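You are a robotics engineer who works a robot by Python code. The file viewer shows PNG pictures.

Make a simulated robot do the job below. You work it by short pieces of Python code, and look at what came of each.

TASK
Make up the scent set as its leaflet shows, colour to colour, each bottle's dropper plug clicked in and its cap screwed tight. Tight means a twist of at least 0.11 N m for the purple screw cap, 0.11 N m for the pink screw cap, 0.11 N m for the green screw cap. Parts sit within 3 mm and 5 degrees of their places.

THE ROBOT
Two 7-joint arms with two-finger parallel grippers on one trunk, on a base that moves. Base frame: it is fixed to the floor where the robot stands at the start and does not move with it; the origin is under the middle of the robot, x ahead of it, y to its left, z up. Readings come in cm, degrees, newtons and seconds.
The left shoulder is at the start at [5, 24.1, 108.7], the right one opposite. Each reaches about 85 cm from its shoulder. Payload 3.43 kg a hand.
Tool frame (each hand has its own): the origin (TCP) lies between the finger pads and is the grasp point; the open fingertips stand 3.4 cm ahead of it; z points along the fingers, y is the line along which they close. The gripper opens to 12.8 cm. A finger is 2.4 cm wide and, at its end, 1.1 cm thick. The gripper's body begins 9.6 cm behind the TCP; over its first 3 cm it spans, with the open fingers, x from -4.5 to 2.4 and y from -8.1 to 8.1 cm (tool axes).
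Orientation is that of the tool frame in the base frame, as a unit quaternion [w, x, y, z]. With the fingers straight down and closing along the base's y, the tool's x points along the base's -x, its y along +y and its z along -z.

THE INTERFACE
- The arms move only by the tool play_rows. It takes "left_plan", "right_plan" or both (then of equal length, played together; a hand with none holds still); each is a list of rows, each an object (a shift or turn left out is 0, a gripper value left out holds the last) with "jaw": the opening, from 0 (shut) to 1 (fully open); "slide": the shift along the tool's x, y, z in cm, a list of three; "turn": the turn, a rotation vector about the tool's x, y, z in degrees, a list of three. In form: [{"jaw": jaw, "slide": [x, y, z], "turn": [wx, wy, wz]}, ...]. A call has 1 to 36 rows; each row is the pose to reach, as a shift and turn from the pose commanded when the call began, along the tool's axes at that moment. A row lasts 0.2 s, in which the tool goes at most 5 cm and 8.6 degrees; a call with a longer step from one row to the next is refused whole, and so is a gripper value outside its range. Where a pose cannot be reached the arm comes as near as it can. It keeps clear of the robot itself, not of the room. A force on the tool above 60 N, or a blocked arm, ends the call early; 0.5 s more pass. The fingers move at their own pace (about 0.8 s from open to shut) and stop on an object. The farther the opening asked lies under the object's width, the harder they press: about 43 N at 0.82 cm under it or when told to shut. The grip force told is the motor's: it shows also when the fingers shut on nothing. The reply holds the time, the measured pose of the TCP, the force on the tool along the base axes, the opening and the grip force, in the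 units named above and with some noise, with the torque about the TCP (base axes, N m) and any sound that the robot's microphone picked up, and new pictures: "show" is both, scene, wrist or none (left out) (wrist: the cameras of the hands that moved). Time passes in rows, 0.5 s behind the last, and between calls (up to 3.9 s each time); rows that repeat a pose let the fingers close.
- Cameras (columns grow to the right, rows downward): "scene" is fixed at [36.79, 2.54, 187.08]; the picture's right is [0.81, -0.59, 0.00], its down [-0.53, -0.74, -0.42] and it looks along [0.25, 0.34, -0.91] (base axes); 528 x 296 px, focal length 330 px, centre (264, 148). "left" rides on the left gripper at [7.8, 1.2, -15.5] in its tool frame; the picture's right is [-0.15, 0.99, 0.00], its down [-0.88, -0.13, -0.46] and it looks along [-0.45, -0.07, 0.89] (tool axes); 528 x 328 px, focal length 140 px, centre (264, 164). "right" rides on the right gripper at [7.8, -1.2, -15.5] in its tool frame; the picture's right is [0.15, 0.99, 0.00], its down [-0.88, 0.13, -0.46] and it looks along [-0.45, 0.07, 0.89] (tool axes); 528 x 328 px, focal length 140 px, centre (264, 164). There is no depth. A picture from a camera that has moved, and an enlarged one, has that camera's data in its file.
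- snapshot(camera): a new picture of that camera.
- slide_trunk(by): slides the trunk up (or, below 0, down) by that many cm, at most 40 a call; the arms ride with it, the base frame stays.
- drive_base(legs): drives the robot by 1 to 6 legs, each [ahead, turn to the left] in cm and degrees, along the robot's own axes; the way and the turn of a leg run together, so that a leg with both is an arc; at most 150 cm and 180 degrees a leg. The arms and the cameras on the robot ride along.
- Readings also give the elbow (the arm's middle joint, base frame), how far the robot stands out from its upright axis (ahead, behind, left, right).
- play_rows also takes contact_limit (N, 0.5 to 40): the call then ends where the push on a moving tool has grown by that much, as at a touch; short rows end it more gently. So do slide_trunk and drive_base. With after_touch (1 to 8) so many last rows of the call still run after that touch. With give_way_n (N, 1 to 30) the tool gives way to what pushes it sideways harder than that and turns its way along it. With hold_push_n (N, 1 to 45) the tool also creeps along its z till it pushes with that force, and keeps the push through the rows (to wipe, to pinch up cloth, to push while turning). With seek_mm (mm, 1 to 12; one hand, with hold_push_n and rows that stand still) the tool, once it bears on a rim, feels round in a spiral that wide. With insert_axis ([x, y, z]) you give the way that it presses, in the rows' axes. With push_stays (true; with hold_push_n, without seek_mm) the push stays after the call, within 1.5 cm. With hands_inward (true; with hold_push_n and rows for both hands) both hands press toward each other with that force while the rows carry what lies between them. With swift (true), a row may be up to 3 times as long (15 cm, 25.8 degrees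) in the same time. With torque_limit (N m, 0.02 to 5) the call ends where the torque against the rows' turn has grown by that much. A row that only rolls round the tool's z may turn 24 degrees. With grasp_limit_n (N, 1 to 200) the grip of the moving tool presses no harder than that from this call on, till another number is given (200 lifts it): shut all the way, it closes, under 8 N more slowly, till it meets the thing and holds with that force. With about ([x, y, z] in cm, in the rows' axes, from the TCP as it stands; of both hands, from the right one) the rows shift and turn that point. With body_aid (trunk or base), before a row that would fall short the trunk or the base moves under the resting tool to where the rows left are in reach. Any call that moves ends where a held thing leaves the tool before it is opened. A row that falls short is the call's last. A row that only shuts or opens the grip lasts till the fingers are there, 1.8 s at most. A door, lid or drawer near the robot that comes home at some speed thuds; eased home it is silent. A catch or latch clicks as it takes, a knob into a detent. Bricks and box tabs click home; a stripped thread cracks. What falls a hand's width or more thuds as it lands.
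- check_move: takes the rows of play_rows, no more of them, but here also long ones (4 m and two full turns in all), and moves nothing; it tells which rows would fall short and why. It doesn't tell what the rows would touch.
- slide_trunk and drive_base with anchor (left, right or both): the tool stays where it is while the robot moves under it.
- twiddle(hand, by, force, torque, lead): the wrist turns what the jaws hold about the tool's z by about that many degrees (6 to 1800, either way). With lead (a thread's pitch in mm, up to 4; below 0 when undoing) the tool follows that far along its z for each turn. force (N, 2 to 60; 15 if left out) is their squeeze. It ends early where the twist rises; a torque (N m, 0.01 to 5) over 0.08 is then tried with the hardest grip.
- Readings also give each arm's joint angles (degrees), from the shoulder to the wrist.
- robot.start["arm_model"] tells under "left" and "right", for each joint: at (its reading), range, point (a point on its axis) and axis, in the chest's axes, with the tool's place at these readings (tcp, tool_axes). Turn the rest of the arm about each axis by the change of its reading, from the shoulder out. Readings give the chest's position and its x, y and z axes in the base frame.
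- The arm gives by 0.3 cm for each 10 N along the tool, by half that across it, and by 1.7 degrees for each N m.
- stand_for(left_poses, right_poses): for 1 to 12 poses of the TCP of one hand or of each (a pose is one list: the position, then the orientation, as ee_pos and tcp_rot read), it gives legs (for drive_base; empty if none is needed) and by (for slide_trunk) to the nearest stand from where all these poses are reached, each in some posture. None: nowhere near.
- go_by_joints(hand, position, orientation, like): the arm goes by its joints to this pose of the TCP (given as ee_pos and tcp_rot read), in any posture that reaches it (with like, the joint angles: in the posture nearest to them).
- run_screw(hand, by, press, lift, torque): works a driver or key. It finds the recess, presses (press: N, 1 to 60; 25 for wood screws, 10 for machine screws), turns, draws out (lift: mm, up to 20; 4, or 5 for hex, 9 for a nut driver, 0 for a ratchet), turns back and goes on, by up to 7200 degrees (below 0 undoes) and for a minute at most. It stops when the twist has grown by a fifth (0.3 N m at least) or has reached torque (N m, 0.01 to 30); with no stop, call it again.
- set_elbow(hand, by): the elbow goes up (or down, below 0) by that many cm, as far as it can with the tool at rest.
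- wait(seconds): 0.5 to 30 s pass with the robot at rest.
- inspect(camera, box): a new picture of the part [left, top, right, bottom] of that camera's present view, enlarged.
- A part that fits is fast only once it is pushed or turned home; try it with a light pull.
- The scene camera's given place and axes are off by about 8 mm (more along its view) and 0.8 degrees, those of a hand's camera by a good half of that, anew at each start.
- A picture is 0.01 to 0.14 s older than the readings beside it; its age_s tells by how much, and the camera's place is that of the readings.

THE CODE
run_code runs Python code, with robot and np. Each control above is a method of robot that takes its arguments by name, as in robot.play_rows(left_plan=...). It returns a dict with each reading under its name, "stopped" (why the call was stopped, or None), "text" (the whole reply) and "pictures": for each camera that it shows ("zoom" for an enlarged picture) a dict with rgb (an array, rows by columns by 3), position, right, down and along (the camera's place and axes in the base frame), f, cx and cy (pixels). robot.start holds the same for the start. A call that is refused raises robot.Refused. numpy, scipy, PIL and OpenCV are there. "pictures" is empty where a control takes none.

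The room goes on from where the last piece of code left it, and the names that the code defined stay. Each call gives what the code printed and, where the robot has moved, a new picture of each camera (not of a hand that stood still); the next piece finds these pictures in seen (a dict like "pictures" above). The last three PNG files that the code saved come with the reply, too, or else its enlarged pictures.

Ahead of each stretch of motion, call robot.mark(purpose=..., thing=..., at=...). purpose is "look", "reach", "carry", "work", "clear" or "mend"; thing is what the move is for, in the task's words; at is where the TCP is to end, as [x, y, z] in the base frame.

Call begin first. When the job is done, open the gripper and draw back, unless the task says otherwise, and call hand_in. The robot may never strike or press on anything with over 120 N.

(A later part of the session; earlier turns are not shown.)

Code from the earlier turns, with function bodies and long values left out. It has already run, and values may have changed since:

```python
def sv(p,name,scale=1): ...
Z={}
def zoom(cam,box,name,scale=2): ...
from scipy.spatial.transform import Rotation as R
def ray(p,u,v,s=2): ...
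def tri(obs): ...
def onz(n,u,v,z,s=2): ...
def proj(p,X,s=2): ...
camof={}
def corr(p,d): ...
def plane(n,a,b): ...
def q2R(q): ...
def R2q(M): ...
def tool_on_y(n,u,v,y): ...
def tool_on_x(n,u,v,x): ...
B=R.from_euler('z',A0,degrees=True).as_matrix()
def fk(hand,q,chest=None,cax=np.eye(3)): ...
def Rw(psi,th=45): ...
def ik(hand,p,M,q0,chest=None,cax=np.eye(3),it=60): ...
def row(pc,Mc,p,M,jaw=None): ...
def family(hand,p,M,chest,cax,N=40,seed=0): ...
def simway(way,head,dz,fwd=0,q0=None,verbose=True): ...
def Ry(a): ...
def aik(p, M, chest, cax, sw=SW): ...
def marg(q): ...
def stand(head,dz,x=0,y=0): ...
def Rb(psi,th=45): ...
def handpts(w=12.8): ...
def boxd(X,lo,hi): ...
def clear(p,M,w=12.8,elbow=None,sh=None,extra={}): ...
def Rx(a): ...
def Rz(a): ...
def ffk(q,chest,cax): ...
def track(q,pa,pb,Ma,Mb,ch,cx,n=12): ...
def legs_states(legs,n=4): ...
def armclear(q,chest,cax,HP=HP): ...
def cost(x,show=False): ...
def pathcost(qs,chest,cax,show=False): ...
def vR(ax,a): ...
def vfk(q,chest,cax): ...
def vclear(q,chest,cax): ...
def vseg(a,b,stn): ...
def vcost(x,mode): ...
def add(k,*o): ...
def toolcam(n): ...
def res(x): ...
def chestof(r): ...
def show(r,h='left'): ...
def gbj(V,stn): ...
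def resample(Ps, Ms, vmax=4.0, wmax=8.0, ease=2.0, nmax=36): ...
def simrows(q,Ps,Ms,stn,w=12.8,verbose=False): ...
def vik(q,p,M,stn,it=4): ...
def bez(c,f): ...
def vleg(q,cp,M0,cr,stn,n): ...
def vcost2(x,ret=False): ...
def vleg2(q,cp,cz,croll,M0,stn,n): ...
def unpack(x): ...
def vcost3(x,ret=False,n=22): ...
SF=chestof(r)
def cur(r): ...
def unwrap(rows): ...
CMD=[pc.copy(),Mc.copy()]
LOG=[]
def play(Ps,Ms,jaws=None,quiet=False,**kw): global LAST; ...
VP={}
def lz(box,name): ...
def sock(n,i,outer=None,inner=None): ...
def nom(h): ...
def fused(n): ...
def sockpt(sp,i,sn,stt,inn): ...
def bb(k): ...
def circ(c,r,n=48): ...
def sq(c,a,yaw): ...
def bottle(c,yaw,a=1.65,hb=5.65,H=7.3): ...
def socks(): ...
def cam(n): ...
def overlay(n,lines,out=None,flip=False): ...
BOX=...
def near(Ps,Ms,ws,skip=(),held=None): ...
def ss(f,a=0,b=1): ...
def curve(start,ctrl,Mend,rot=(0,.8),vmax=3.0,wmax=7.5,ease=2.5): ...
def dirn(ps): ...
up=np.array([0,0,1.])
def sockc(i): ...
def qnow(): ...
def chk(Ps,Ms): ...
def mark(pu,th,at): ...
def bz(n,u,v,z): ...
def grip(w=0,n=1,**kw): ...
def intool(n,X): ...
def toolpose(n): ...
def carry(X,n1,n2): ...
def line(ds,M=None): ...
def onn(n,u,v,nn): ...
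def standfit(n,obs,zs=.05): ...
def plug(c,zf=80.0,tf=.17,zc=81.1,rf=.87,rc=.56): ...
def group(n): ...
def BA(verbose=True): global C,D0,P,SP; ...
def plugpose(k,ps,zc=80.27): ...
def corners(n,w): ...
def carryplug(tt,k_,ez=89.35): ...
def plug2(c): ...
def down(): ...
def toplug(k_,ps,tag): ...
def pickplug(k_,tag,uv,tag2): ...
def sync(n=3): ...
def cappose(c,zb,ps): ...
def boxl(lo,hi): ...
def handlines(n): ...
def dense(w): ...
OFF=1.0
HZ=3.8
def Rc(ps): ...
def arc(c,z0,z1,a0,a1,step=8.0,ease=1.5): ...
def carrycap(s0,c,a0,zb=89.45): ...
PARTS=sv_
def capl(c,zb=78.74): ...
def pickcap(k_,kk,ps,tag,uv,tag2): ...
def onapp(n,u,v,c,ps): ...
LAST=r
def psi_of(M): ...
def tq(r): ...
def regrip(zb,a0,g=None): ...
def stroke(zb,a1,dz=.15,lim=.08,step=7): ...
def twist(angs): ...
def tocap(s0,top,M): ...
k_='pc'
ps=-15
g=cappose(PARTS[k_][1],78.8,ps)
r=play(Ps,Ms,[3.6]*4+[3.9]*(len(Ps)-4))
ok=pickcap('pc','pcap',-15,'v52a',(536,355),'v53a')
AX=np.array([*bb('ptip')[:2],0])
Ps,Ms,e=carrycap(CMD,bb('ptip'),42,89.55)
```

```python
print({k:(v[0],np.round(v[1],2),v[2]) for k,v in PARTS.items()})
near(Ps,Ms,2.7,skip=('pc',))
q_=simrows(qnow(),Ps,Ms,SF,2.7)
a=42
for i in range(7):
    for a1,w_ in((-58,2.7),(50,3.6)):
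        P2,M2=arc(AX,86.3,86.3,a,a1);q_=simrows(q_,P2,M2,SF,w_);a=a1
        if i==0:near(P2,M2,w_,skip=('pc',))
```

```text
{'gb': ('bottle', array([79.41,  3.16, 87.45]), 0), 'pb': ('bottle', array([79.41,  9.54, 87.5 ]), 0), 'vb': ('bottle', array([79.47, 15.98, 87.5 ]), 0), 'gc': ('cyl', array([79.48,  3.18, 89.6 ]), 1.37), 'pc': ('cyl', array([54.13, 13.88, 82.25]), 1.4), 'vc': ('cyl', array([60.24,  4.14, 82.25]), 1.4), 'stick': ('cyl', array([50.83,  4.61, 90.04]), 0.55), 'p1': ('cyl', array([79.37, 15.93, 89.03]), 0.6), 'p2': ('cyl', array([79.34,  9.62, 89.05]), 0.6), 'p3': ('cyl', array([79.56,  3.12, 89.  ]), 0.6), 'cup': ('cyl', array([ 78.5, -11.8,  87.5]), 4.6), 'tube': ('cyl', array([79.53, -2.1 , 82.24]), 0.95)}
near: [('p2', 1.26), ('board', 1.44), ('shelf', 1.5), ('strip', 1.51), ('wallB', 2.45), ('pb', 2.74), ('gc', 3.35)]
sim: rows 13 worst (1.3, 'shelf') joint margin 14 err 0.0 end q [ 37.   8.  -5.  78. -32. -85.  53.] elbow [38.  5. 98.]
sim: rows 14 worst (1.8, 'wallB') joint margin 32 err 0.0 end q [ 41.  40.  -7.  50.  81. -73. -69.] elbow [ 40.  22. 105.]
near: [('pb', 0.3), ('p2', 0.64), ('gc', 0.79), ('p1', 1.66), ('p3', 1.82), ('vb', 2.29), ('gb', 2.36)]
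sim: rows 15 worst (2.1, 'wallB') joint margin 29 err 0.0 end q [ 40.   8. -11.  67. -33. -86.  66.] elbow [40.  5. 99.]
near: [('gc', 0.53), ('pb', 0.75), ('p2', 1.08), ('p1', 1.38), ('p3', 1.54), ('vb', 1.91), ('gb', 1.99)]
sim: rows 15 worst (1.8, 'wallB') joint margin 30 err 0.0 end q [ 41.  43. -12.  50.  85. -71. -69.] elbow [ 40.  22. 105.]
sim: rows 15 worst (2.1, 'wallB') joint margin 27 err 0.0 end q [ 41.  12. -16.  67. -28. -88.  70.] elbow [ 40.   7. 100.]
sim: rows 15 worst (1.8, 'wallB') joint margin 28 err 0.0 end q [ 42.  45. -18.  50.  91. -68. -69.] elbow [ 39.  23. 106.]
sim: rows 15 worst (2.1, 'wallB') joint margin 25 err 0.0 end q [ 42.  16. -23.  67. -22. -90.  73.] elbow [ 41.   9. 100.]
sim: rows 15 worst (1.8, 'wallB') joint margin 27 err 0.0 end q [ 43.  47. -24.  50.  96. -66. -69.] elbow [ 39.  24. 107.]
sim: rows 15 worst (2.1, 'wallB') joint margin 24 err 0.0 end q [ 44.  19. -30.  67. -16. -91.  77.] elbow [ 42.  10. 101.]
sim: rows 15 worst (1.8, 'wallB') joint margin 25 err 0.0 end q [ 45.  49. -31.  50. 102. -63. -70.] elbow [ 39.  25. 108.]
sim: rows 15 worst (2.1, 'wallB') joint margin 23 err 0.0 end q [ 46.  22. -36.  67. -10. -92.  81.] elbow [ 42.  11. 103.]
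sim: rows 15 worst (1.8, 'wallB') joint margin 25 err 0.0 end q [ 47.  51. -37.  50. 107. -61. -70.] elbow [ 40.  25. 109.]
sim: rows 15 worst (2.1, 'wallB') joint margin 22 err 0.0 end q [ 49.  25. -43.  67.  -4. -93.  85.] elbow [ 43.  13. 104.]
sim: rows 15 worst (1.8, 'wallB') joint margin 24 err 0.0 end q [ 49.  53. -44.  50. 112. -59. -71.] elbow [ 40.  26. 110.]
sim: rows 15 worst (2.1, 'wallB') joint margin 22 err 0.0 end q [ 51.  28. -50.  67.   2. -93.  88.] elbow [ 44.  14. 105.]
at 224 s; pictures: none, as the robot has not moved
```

```python
mark('carry','pink screw cap',cappose(AX,86.5,42));r=play(Ps,Ms);sync(1);lz([208,85,318,185],'v54a')
```

```text
stopped: None | clock 227.1
 pos [78.53  8.98 93.31] psi 42.7 tilt 50.0 F [-0.1   0.35 -0.3 ] T [ 0.01  0.03 -0.05] w 2.67 g 12.6
 q [36.6, 6.4, -3.6, 77.8, -33.6, -84.8, 52.0] elbow [38.  5. 98.] chest z 121.67
 extra {"left joints allow a turn about the tool's z of": [270.0, -130.0]}
 meas-cmd [-0.13  0.03 -0.02] [0.22 0.21 0.38]
at 227 s; pictures: scene, left, v54a.png
```

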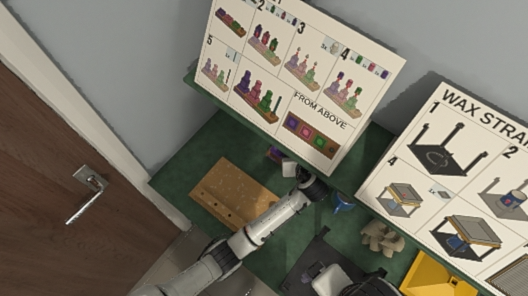

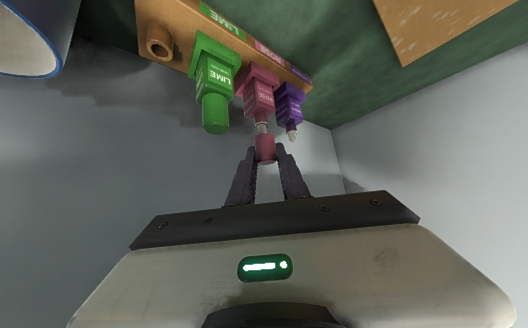

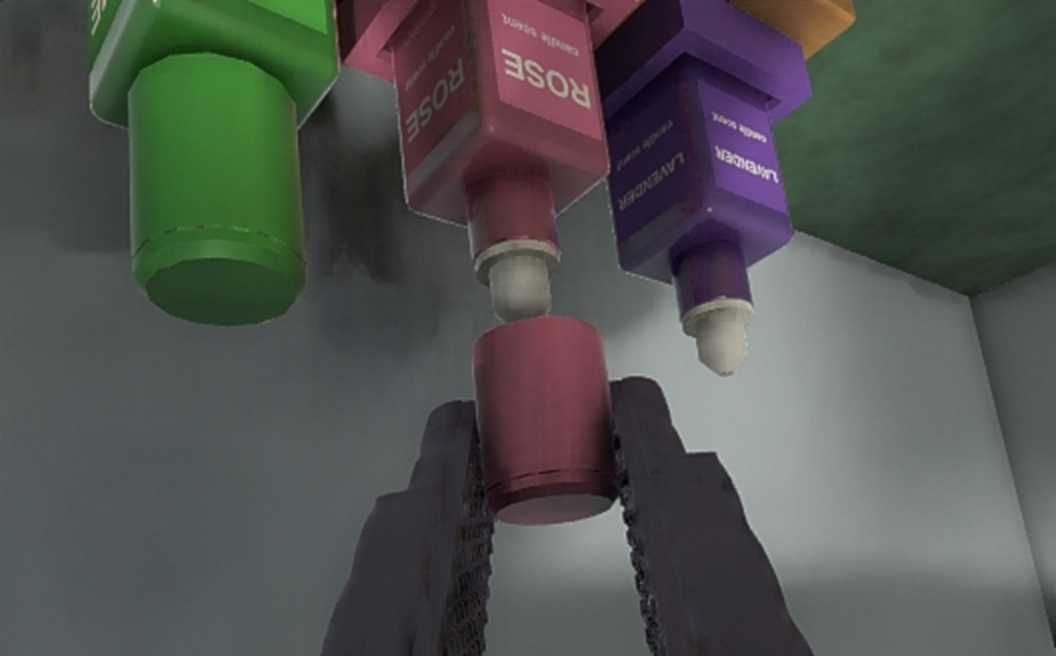

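```python
t_,M_=toolpose('v54a');t_=B.T@t_;ps=psi_of(M_);print(t_,ps)
cc=t_+OFF*dirn(ps)-HZ*up
fl=onapp('v54a',517.5,266,[79.47,9.6,87.6],ps);print('flange',fl)
cb=onapp('v54a',539,345,cc,ps);print('cap bottom',cb,'model',cc)
ct=onapp('v54a',552,508,cc,ps);print('cap top',ct)
overlay('v54a',capl(cb,cb[2])+plug2(fl-.15*up)+corners('v54a',2.67)+capl([79.48,3.18],86.12)+plug2([79.49,15.94,87.5]),flip=True)
```

```text
[78.6   8.97 93.33] 42.6268925658358
flange [79.47  9.61 87.62]
cap bottom [79.25  9.74 89.52] model [79.34  9.65 89.53]
cap top [79.36  9.63 93.03]
at 227 s; pictures: v54a_o.png
```

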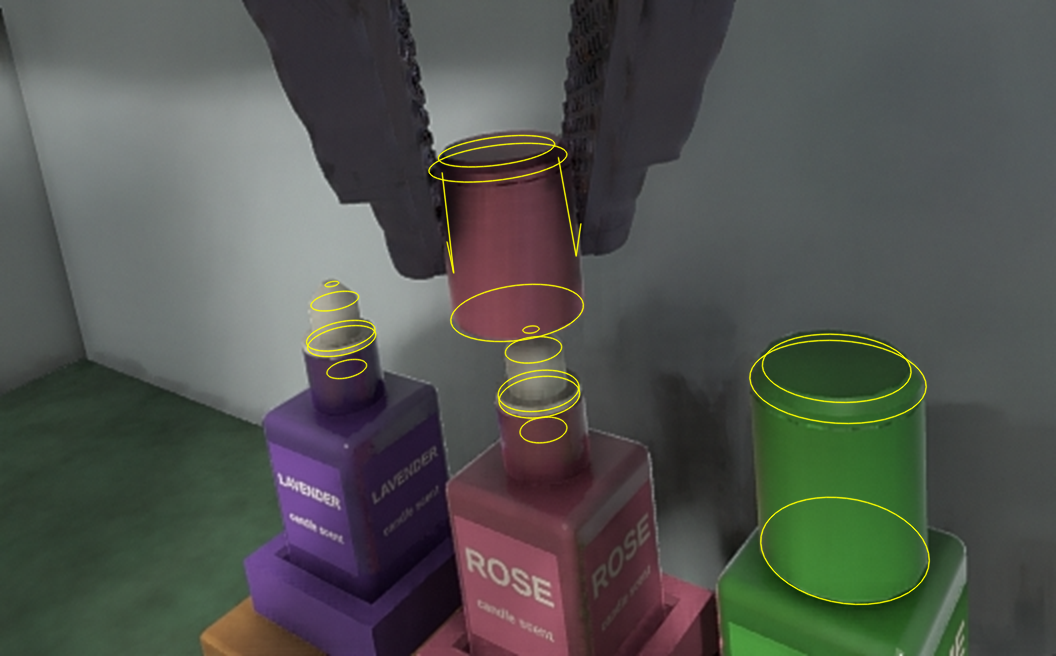

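```python
import os,glob
print(sorted(glob.glob('v4[0-9]*.png')+glob.glob('v5*.png')))
lz([235,112,295,172],'v55a')
overlay('v55a',capl(cc,cc[2])+plug2(fl-.15*up)+corners('v55a',2.67),flip=False)
```

```text
['v40a.png', 'v40a_o.png', 'v40b.png', 'v41a.png', 'v42a.png', 'v43a.png', 'v44a.png', 'v45a.png', 'v46a.png', 'v47_0.png', 'v47_1.png', 'v47_2.png', 'v48_0.png', 'v48_1.png', 'v48_2.png', 'v49a.png', 'v50a.png', 'v51a.png', 'v52a.png', 'v52a_o.png', 'v53a.png', 'v54a.png', 'v54a_o.png', 'v5a.png', 'v5a_o.png', 'v5b.png']
at 227 s; pictures: v55a.png, v55a_o.png
```

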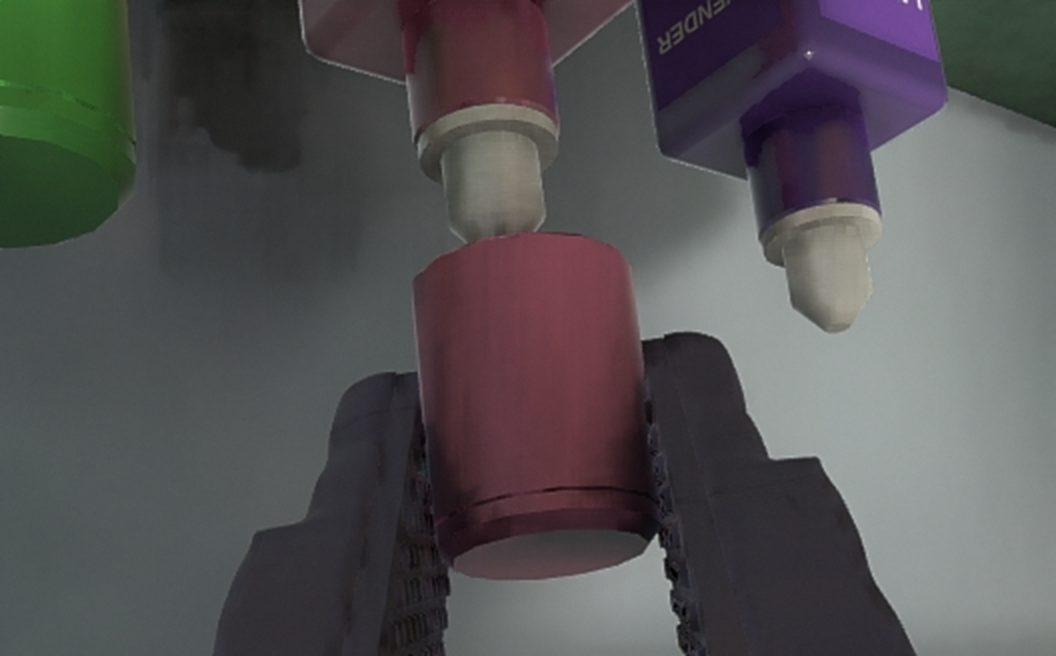

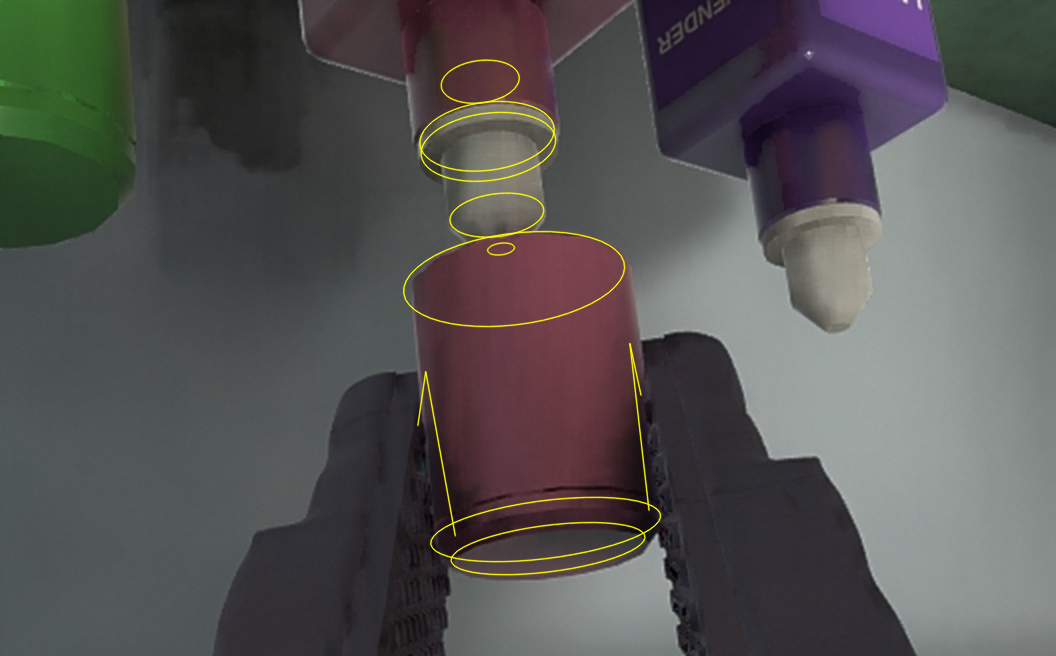

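```python
AX=np.array([79.48,9.60,0]);b0=B.T@CMD[0];print(b0)
d0=np.array([.18,-.10,0]);base=(b0+t_)/2
pts=[base+d0*.8+[0,0,-.4],base+d0+[0,0,-.9],base+d0+[0,0,-1.4],base+d0+[0,0,-1.8],base+d0+[0,0,-2.15],base+d0+[0,0,-2.45]]
e=cappose(AX,86.47,42.4);pts+=[pts[-1]+(e-pts[-1])*f for f in(.45,.8,1)]
print(np.array(pts))
r=play([B@p for p in pts],[Rc(42.4)]*len(pts),contact_limit=7);lz([208,85,318,185],'v56a')
```

```text
[78.62  8.97 93.33]
[[78.76  8.89 92.93]
 [78.79  8.87 92.43]
 [78.79  8.87 91.93]
 [78.79  8.87 91.53]
 [78.79  8.87 91.18]
 [78.79  8.87 90.88]
 [78.77  8.9  90.61]
 [78.75  8.91 90.39]
 [78.74  8.93 90.27]]
stopped: stopped in row 7 (left hand): the force on the tool changed by as much as was asked; the commanded pose now lies on the row's line, as far along as the tool got | clock 229.0
 pos [78.72  8.84 91.51] psi 42.2 tilt 50.4 F [0.65 0.43 1.6 ] T [-0.01 -0.03  0.  ] w 2.67 g 12.0
 q [35.6, 6.1, -3.6, 75.7, -34.2, -81.8, 54.3] elbow [38.  5. 98.] chest z 121.68
 extra {"left joints allow a turn about the tool's z of": [270.0, -130.0], 'stopped in row 7 (left hand)': "the force on the tool changed by as much as was asked; the commanded pose now lies on the row's line, as far along as the tool got"}
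 meas-cmd [0. 0. 0.] [0. 0. 0.]
at 229 s; pictures: scene, left, v56a.png
```

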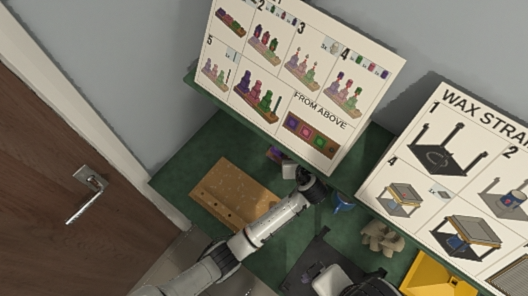

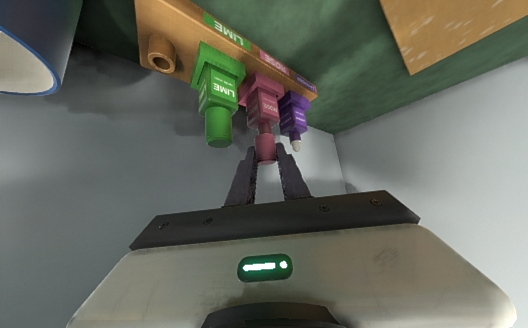

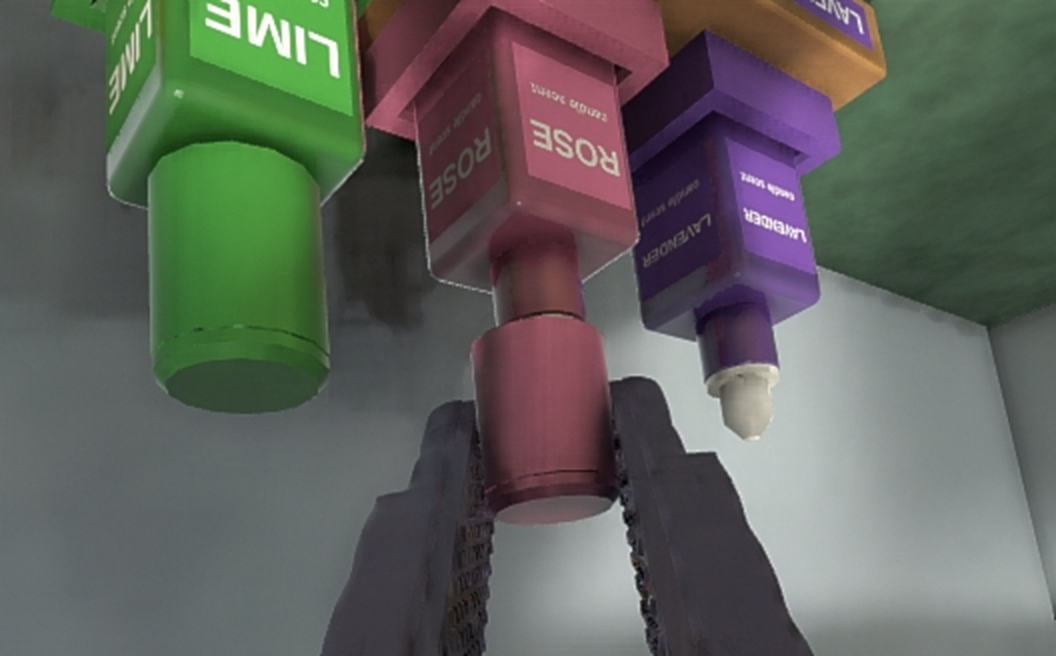

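```python
lz([235,112,295,172],'v57a')
t_,M_=toolpose('v57a');t_=B.T@t_;ps=psi_of(M_);print(t_,ps)
cc=t_+OFF*dirn(ps)-HZ*up
overlay('v57a',capl(cc,cc[2])+plug2(fl-.15*up)+[circ([79.47,9.61,85.85],.9)],flip=False)
zoom('scene',[255,135,335,195],'v57s')
```

```text
[78.85  8.83 91.61] 42.12114175616892
at 229 s; pictures: v57a.png, v57a_o.png, v57s.png
```

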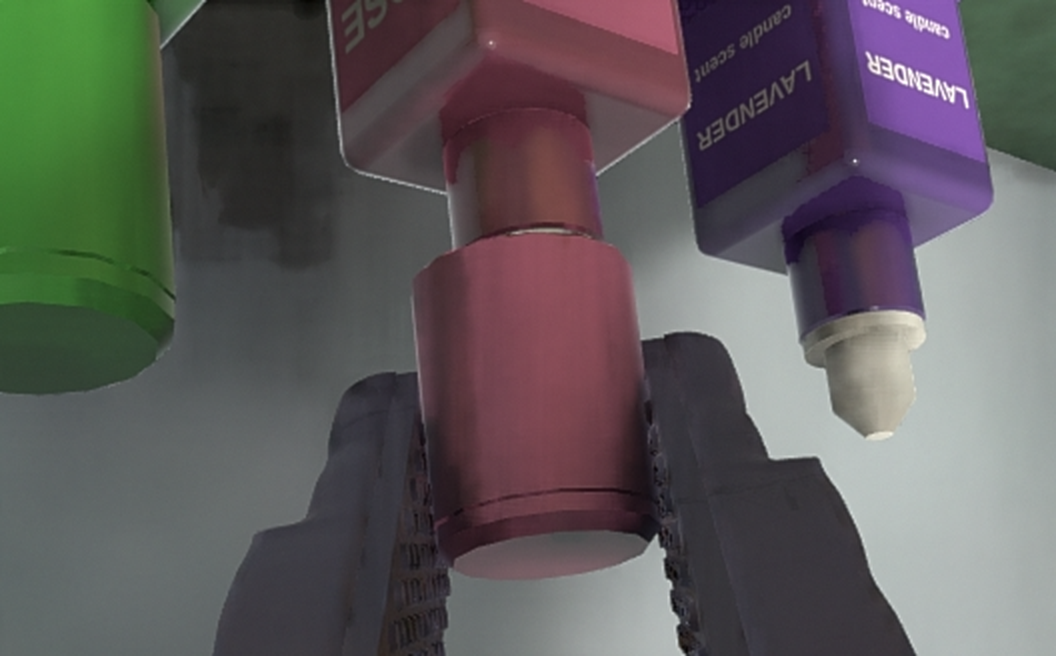

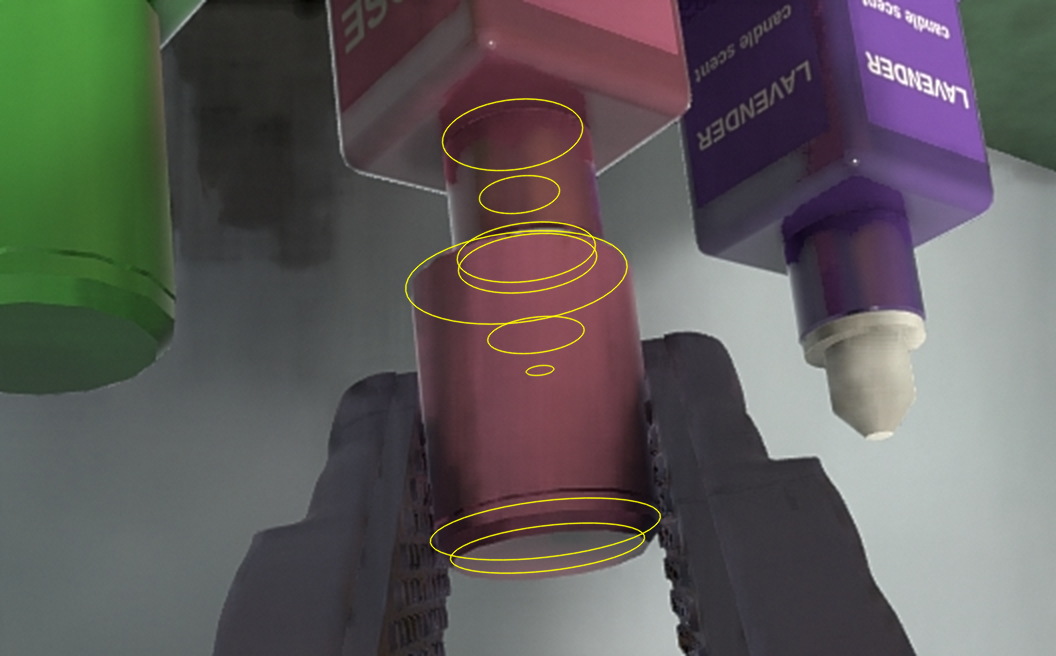

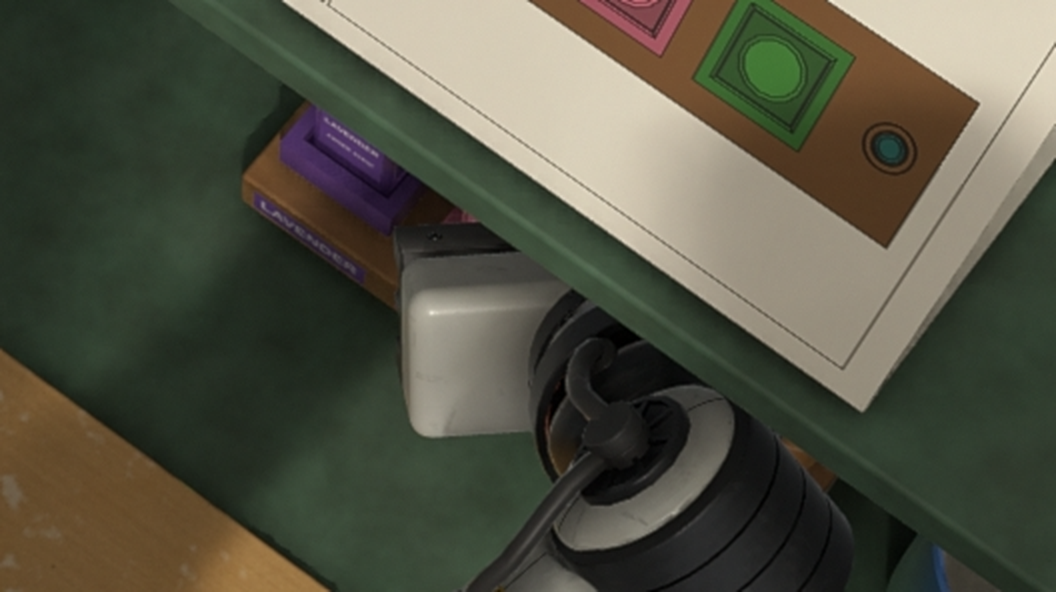

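```python
p_now=np.array([78.79,8.86,91.53]);CMD[:]=[B@p_now,Rc(42.4)]
d=np.array([-.12,.0,0])
pts=[p_now+d+[0,0,.02],p_now+d+[0,0,-.2],p_now+d+[0,0,-.45],p_now+d+[0,0,-.7]]
e=cappose(AX,86.47,42.4);pts+=[pts[-1]+(e-pts[-1])*np.array([f*.6,f*.6,f]) for f in(.45,.8,1)]
r=play([B@p for p in pts],[Rc(42.4)]*len(pts),contact_limit=7);lz([235,112,295,172],'v58a')
```

```text
stopped: stopped in row 5 (left hand): the force on the tool changed by as much as was asked; the commanded pose now lies on the row's line, as far along as the tool got | clock 230.5
 pos [78.78  8.76 91.55] psi 41.9 tilt 50.6 F [ 0.41 -0.02  2.4 ] T [ 0.07 -0.07  0.  ] w 2.67 g 12.6
 q [35.3, 6.1, -3.6, 76.2, -34.3, -81.8, 54.3] elbow [38.  5. 97.] chest z 121.69
 extra {"left joints allow a turn about the tool's z of": [270.0, -130.0], 'stopped in row 5 (left hand)': "the force on the tool changed by as much as was asked; the commanded pose now lies on the row's line, as far along as the tool got"}
 meas-cmd [0. 0. 0.] [0. 0. 0.]
at 230 s; pictures: scene, v58a.png
```

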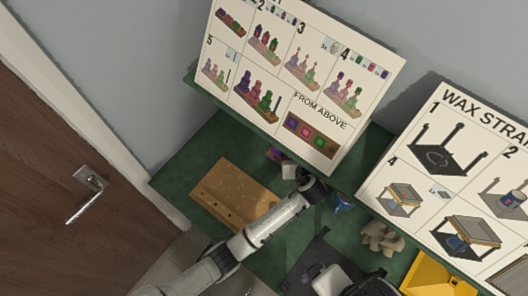

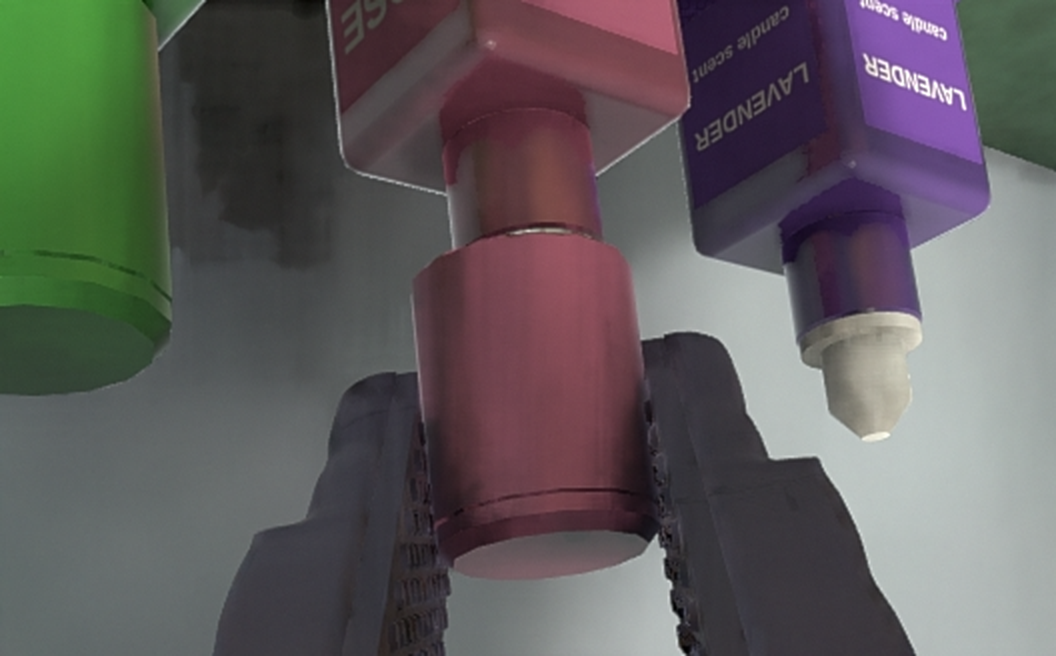

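```python
def avgpose(n=6):
    P=[];Ms_=[]
    for i in range(n):
        r=robot.snapshot(camera='left');c=r['pictures']['left']
        Mc=np.array([c['right'],c['down'],c['along']]).T
        P.append((np.array(c['position']),Mc))
    return P
r_=robot.snapshot(camera='left');print(r_.keys())
```

```text
dict_keys(['stopped', 'text', 'taken', 'pictures'])
at 230 s; pictures: none, as the robot has not moved
```

```python
def avgpose(n=8):
    P=[];Q=[]
    for i in range(n):
        r=robot.inspect(camera='left',box=[235,112,295,172]);Z['tmp']=r['pictures']['zoom'];camof['tmp']='left';VP['tmp']=(len(LOG),)+cur(LAST)
        t,M=toolpose('tmp');P.append(t);Q.append(M)
    M=R.from_matrix(np.array(Q)).mean().as_matrix();p=np.mean(P,0)
    print('avg',B.T@p,'sd',np.std(P,0).round(3),'psi',round(psi_of(M),2),'dev from Rc',np.degrees(B.T@R.from_matrix(M@Rc(psi_of(M)).T).as_rotvec()))
    return p,M
p_,M_=avgpose();CMD[:]=[p_-np.array([0,0,.04]),M_]
b0=B.T@p_
r=play([B@(b0+[0,0,.18]),B@(b0+[-.16,-.01,.22])],[M_,M_]);lz([235,112,295,172],'v59a');p2_,M2_=avgpose()
```

```text
avg [78.82  8.8  91.65] sd [0. 0. 0.] psi 41.9 dev from Rc [ 0.04 -0.68  0.35]
stopped: None | clock 231.3
 pos [78.55  8.96 91.56] psi 41.9 tilt 50.3 F [ 0.54 -0.27 -0.1 ] T [-0.02  0.03 -0.01] w 2.67 g 12.6
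 q [35.0, 6.0, -3.5, 76.9, -34.2, -82.2, 54.0] elbow [38.  5. 98.] chest z 121.69
 extra {"left joints allow a turn about the tool's z of": [270.0, -130.0]}
 meas-cmd [-0.05  0.09 -0.24] [-0.18  0.16  0.  ]
avg [78.6   8.83 91.66] sd [0. 0. 0.] psi 41.91 dev from Rc [-0.13 -0.51  0.37]
at 231 s; pictures: scene, v59a.png
```

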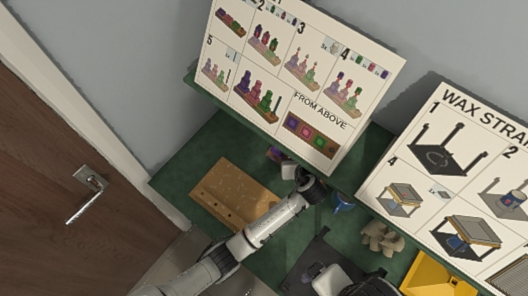

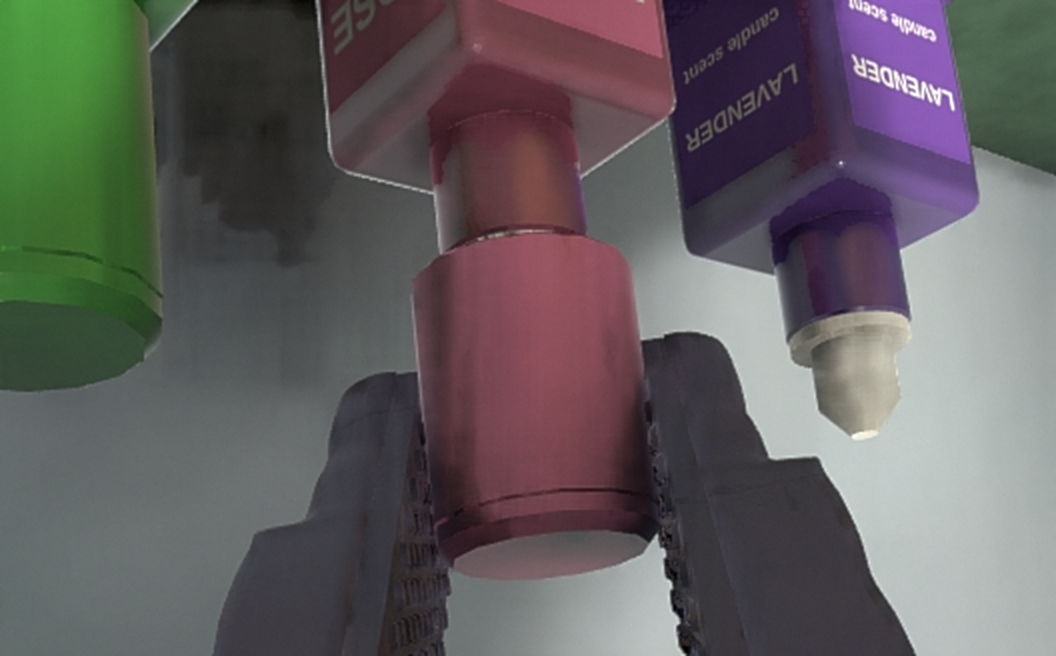

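```python
b0=np.array([78.58,8.88,91.62]);CMD[:]=[B@b0,M2_]
d=np.array([.06,-.065,0])
pts=[b0+d+[0,0,0.0],b0+d+[0,0,-.2],b0+d+[0,0,-.45],b0+d+[0,0,-.75],b0+d+[0,0,-1.0],b0+d+[0,0,-1.2],b0+d+[0,0,-1.33]]
r=play([B@p for p in pts],[M2_]*4+[Rc(42)]*3,contact_limit=6);lz([235,112,295,172],'v60a')
```

```text
stopped: stopped in row 5 (left hand): the force on the tool changed by as much as was asked; the commanded pose now lies on the row's line, as far along as the tool got | clock 232.8
 pos [78.59  8.72 91.56] psi 42.1 tilt 50.5 F [-0.62  0.71  2.2 ] T [ 0.03 -0.02  0.  ] w 2.67 g 13.0
 q [35.1, 5.9, -3.6, 76.4, -34.5, -82.0, 54.2] elbow [37.  5. 97.] chest z 121.69
 extra {"left joints allow a turn about the tool's z of": [270.0, -130.0], 'stopped in row 5 (left hand)': "the force on the tool changed by as much as was asked; the commanded pose now lies on the row's line, as far along as the tool got"}
 meas-cmd [0. 0. 0.] [0. 0. 0.]
at 233 s; pictures: scene, v60a.png
```

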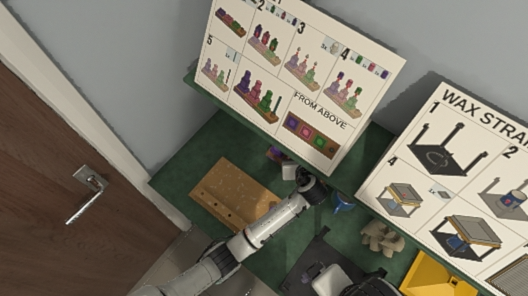

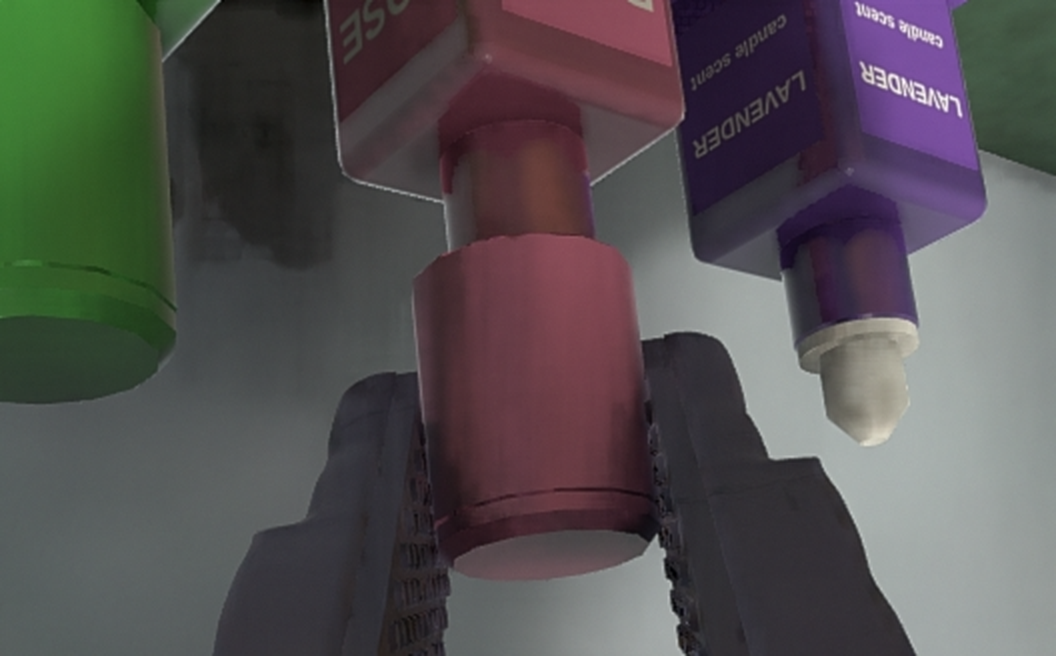

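```python
r=play([CMD[0]]*3,[CMD[1]]*3,hold_push_n=5,seek_mm=2.5,insert_axis=down());print(r['text']);lz([235,112,295,172],'v61a')
```

```text
stopped: None | clock 249.6
 pos [78.66  8.41 91.54] psi 43.5 tilt 50.6 F [0.67 1.16 4.9 ] T [ 0.16 -0.03 -0.01] w 2.67 g 11.9
 q [35.9, 4.5, -2.9, 75.0, -36.7, -82.0, 54.8] elbow [38.  4. 98.] chest z 121.69
 extra {'left_mean force': [-0.43, -0.16, 4.95], 'right_mean force': [0.01, -0.04, -0.01], "left joints allow a turn about the tool's z of": [270.0, -130.0], 'the left tool went since the first touch': [0.12, -0.27, 0.04]}
 meas-cmd [0. 0. 0.] [0. 0. 0.]
clock: 249.6
left_ee_pos: [72.76, 31.04, 91.54]
left_tcp_rot: [0.369, -0.455, 0.781, 0.215]
left_ft_force: [0.3, 1.3, 4.9]
left_mean force: [-0.43, -0.16, 4.95]
left_torque: [0.16, 0.02, -0.01]
left_grip_width: 2.67
left_grasp_force: 11.9
left_joint angles: [35.9, 4.5, -2.9, 75.0, -36.7, -82.0, 54.8]
left_elbow: [35.03, 14.58, 97.81]
right_ee_pos: [48.01, -6.54, 120.9]
right_tcp_rot: [0.0, -0.02, 1.0, 0.0]
right_ft_force: [0.1, -0.7, 0.2]
right_mean force: [0.01, -0.04, -0.01]
right_torque: [0.01, 0.02, -0.01]
right_grip_width: 12.81
right_grasp_force: 0.0
right_joint angles: [108.5, 0.6, -68.5, 81.9, -73.2, 113.1, -91.7]
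right_elbow: [46.26, -33.79, 132.35]
left joints allow a turn about the tool's z of: [270.0, -130.0]
the left tool went since the first touch: [0.12, -0.27, 0.04]
trunk travel left (down, up): [-38.8, 1.3]
robot x, y, heading: [11.35, -12.58, 2.3]
stands out: [67.0, 28.0, 45.4, 29.9]
chest position: [11.35, -12.62, 121.69]
chest axes: [[0.9992, 0.0391, 0.0006], [-0.0391, 0.9992, 0.0003], [-0.0006, -0.0003, 1.0]]
at 250 s; pictures: scene, v61a.png
```

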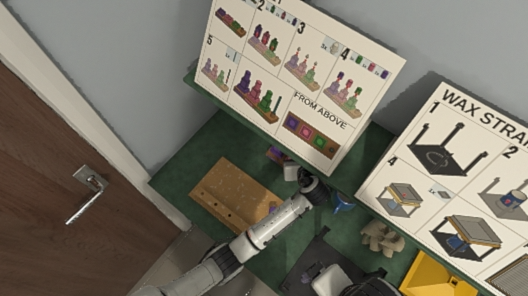

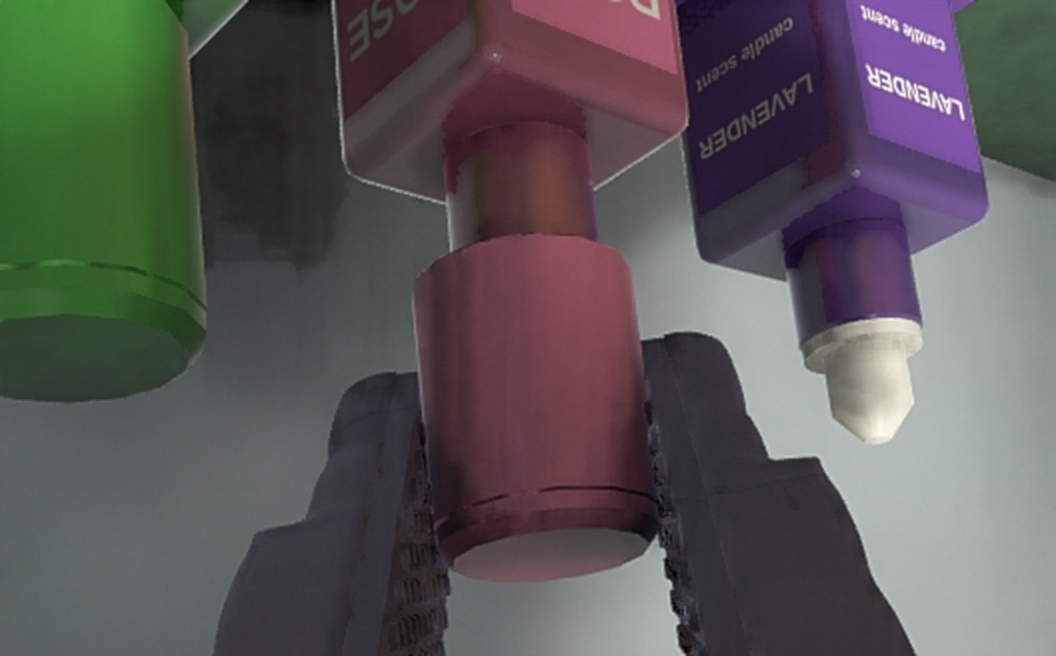

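```python
for n_ in('v56a','v57a','v58a','v59a','v60a','v61a'):
    t_,M_=toolpose(n_);print(n_,B.T@t_,round(psi_of(M_),2),np.degrees(B.T@R.from_matrix(M_@Rc(psi_of(M_)).T).as_rotvec()))
t_,M_=toolpose('v61a');p_=(t_+cur(LAST)[0])/2;M_=R.from_matrix(np.array([M_,cur(LAST)[1]])).mean().as_matrix()
CMD[:]=[p_-np.array([0,0,.1]),M_];b0=B.T@p_
mark('mend','pink screw cap',cappose(AX,86.5,42))
tgt=np.array([78.69,8.865,91.85])
r=play([B@(b0*[.5,.5,1]+tgt*[.5,.5,0]+[0,0,.2]),B@tgt],[Rc(42.7),Rc(42)]);lz([235,112,295,172],'v62a');lz([208,85,318,185],'v62b')
t_,M_=toolpose('v62a');print(B.T@t_,round(psi_of(M_),2),np.degrees(B.T@R.from_matrix(M_@Rc(psi_of(M_)).T).as_rotvec()))
```

```text
v56a [78.85  8.83 91.61] 42.12 [ 0.05 -0.49  0.24]
v57a [78.85  8.83 91.61] 42.12 [ 0.05 -0.49  0.24]
v58a [78.82  8.8  91.65] 41.9 [ 0.04 -0.68  0.35]
v59a [78.6   8.83 91.66] 41.91 [-0.13 -0.51  0.37]
v60a [78.61  8.71 91.56] 42.07 [ 0.08 -0.56  0.27]
v61a [78.71  8.43 91.64] 43.32 [ 0.4  -0.47  0.03]
stopped: None | clock 250.3
 pos [78.68  8.96 91.59] psi 41.0 tilt 49.4 F [ 0.41 -0.02  0.  ] T [ 0.02 -0.02  0.02] w 2.67 g 12.5
 q [35.0, 5.5, -1.9, 77.1, -33.7, -81.7, 51.5] elbow [38.  4. 98.] chest z 121.68
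 extra {"left joints allow a turn about the tool's z of": [270.0, -130.0]}
 meas-cmd [ 0.02  0.07 -0.28] [-0.51  0.39 -0.86]
[78.69  8.89 91.6 ] 40.96 [-0.51  0.38  0.12]
at 250 s; pictures: scene, left, v62a.png, v62b.png
```

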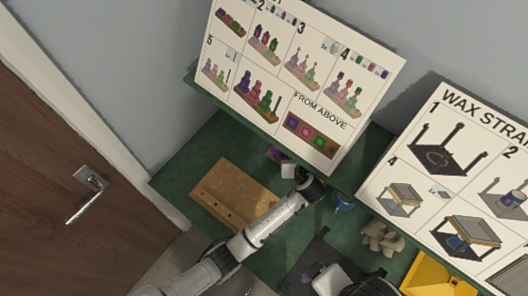

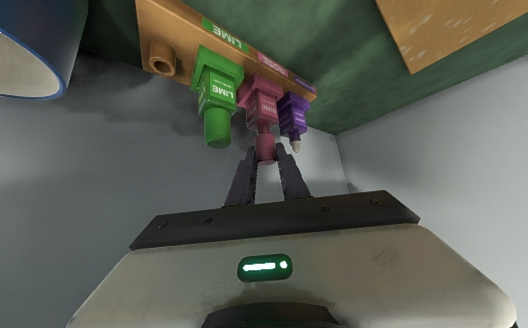

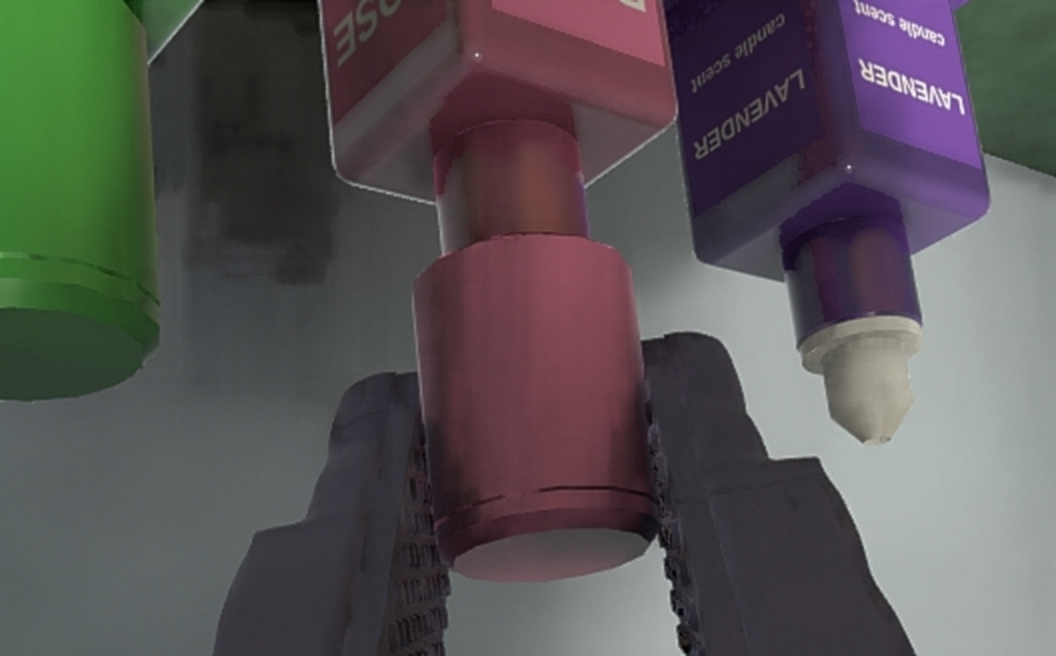

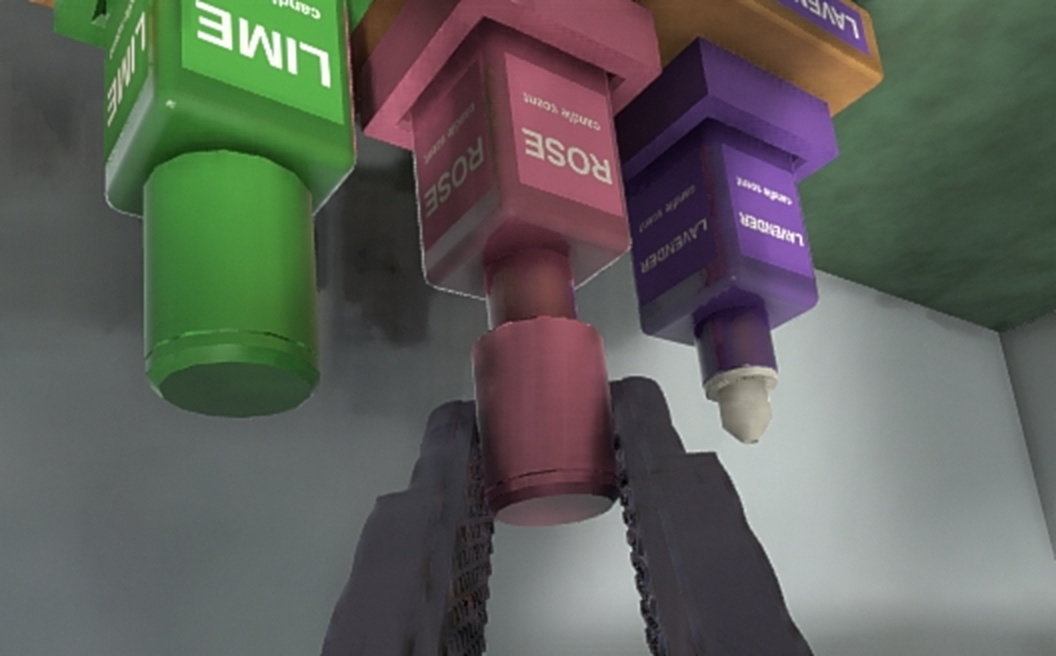

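```python
import cv2
from scipy.optimize import least_squares
print({k:np.round(v,1).tolist() for k,v in BOX.items()})
MB={}
for nm,t0 in(('g',3.18),('p',9.6),('v',15.97)):
    MB[nm+'b']=([79.48-1.65,t0-1.65,80],[79.48+1.65,t0+1.65,85.8]);MB[nm+'s']=([79.49-2.3,t0-2.3,80],[79.49+2.3,t0+2.3,81.7])
MB['gc']=([79.48-1.2,3.18-1.2,85],[79.48+1.2,3.18+1.2,89.6]);MB['vn']=([79.48-.8,15.97-.8,85],[79.48+.8,15.97+.8,89.1])
def hit(o,d):
    best=(1e9,None)
    for k,(lo,hi) in list(MB.items())+list(BOX.items()):
        a=(np.array(lo)-o)/d;b=(np.array(hi)-o)/d;t0=np.minimum(a,b).max();t1=np.maximum(a,b).min()
        if 0<t0<t1 and t0<best[0]:best=(t0,k)
    return o+d*best[0],best[1]
def gray(n):
    g_=cv2.cvtColor(cv2.imread(n+'.png'),cv2.COLOR_BGR2GRAY).astype(np.float32);g_=np.log(g_+10);g_=cv2.GaussianBlur(g_,(0,0),1.2)-cv2.GaussianBlur(g_,(0,0),10);return np.clip(128+g_*200,0,255).astype(np.uint8)
def vo(n1,n2,moving=('pb',)):
    g1,g2=gray(n1),gray(n2);m=np.ones_like(g1)*255;m[295:,440:640]=0;m[355:,300:690]=0;m[430:,300:830]=0;m[:18]=0
    p1=cv2.goodFeaturesToTrack(g1,300,.02,10,mask=m,blockSize=9);p2,st,er=cv2.calcOpticalFlowPyrLK(g1,g2,p1,None,winSize=(25,25),maxLevel=3)
    c1=cam(n1);X=[];U=[];K=[];U1=[]
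    for a,b,s in zip(p1[:,0],p2[:,0],st[:,0]):
        if not s:continue
        o,d=ray(c1,*a);x,k=hit(B.T@o,B.T@d)
        if k is None or (k.startswith('wall') and a[0]<900) or (k not in MB and not k.startswith('wall') and 'stand' not in k and a[0]<900):continue
        X.append(B@x);U.append(b);K.append(k);U1.append(a)
    X=np.array(X);U=np.array(U);K=np.array(K);fix=~np.isin(K,moving)
    t1,M1=toolpose(n1);ctr=t1+B@(OFF*dirn(psi_of(M1))-HZ*up)
    D=np.array([ray(c1,*u)[1] for u in U]);D/=np.linalg.norm(D,axis=1)[:,None]
    def res(x,sel):
        Q=R.from_rotvec(B@x[3:]/57.3).as_matrix();o=ctr+Q@(c1['position']-ctr)+B@x[:3];v=X[sel]-o;v/=np.linalg.norm(v,axis=1)[:,None]
        return ((v@Q-D[sel])@np.stack([c1['right'],c1['down']],1)*918)
    s=least_squares(lambda x:res(x,fix).ravel(),np.zeros(6),loss='cauchy',f_scale=.4);cov=np.linalg.inv(s.jac.T@s.jac)*.3**2
    print(n1,n2,{k:int((K==k).sum()) for k in set(K)});print(' cap-bottom shift',s.x[:3].round(3),'rot',s.x[3:].round(2),'sd',np.sqrt(np.diag(cov)).round(3),'medres',np.median(np.abs(res(s.x,fix))).round(2))
    for k in set(K):print('  ',k,np.median(res(s.x,K==k),0).round(2))
    return s.x
np.set_printoptions(precision=3,suppress=True)
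x=vo('v56a','v62b')
```

```text
{'wallL': [[-100.0, 44.7, 0.0], [200.0, 80.0, 300.0]], 'wallB': [[85.5, -200.0, 0.0], [120.0, 80.0, 300.0]], 'shelf': [[65.7, -100.0, 114.2], [90.0, 45.0, 160.0]], 'board': [[47.7, 0.7, 70.0], [65.7, 30.8, 78.8]], 'strip': [[49.1, 2.2, 70.0], [52.4, 29.2, 80.0]], 'stand': [[75.8, -4.0, 70.0], [83.1, 19.2, 80.0]], 'sock': [[77.0, 0.8, 70.0], [82.0, 18.5, 81.7]], 'leg1': [[60.0, -14.5, 70.0], [63.5, -10.0, 94.5]], 'leg2': [[42.0, -14.5, 70.0], [46.0, -10.0, 94.5]], 'handle': [[17, 38, 97], [36, 46, 110]], 'bracket': [[68.0, 35.5, 107.0], [86.0, 39.0, 115.0]]}
v56a v62b {np.str_('vs'): 8, np.str_('wallB'): 2, np.str_('ps'): 8, np.str_('pb'): 51, np.str_('gc'): 16, np.str_('stand'): 4, np.str_('gb'): 37, np.str_('vn'): 16, np.str_('vb'): 42}
 cap-bottom shift [-0.201 -0.007 -0.007] rot [-0.54  0.86 -1.17] sd [0.005 0.003 0.004 0.017 0.033 0.024] medres 0.25
   vs [ 1.19 -1.11]
   wallB [-0.77  0.14]
   ps [ 0.88 -0.02]
   pb [ 0.35 -1.19]
   gc [-0.38 -0.01]
   stand [-0.11  0.01]
   gb [ 0.02 -0.  ]
   vn [-0.06  0.04]
   vb [ 0.07 -0.02]
at 250 s; pictures: none, as the robot has not moved
```

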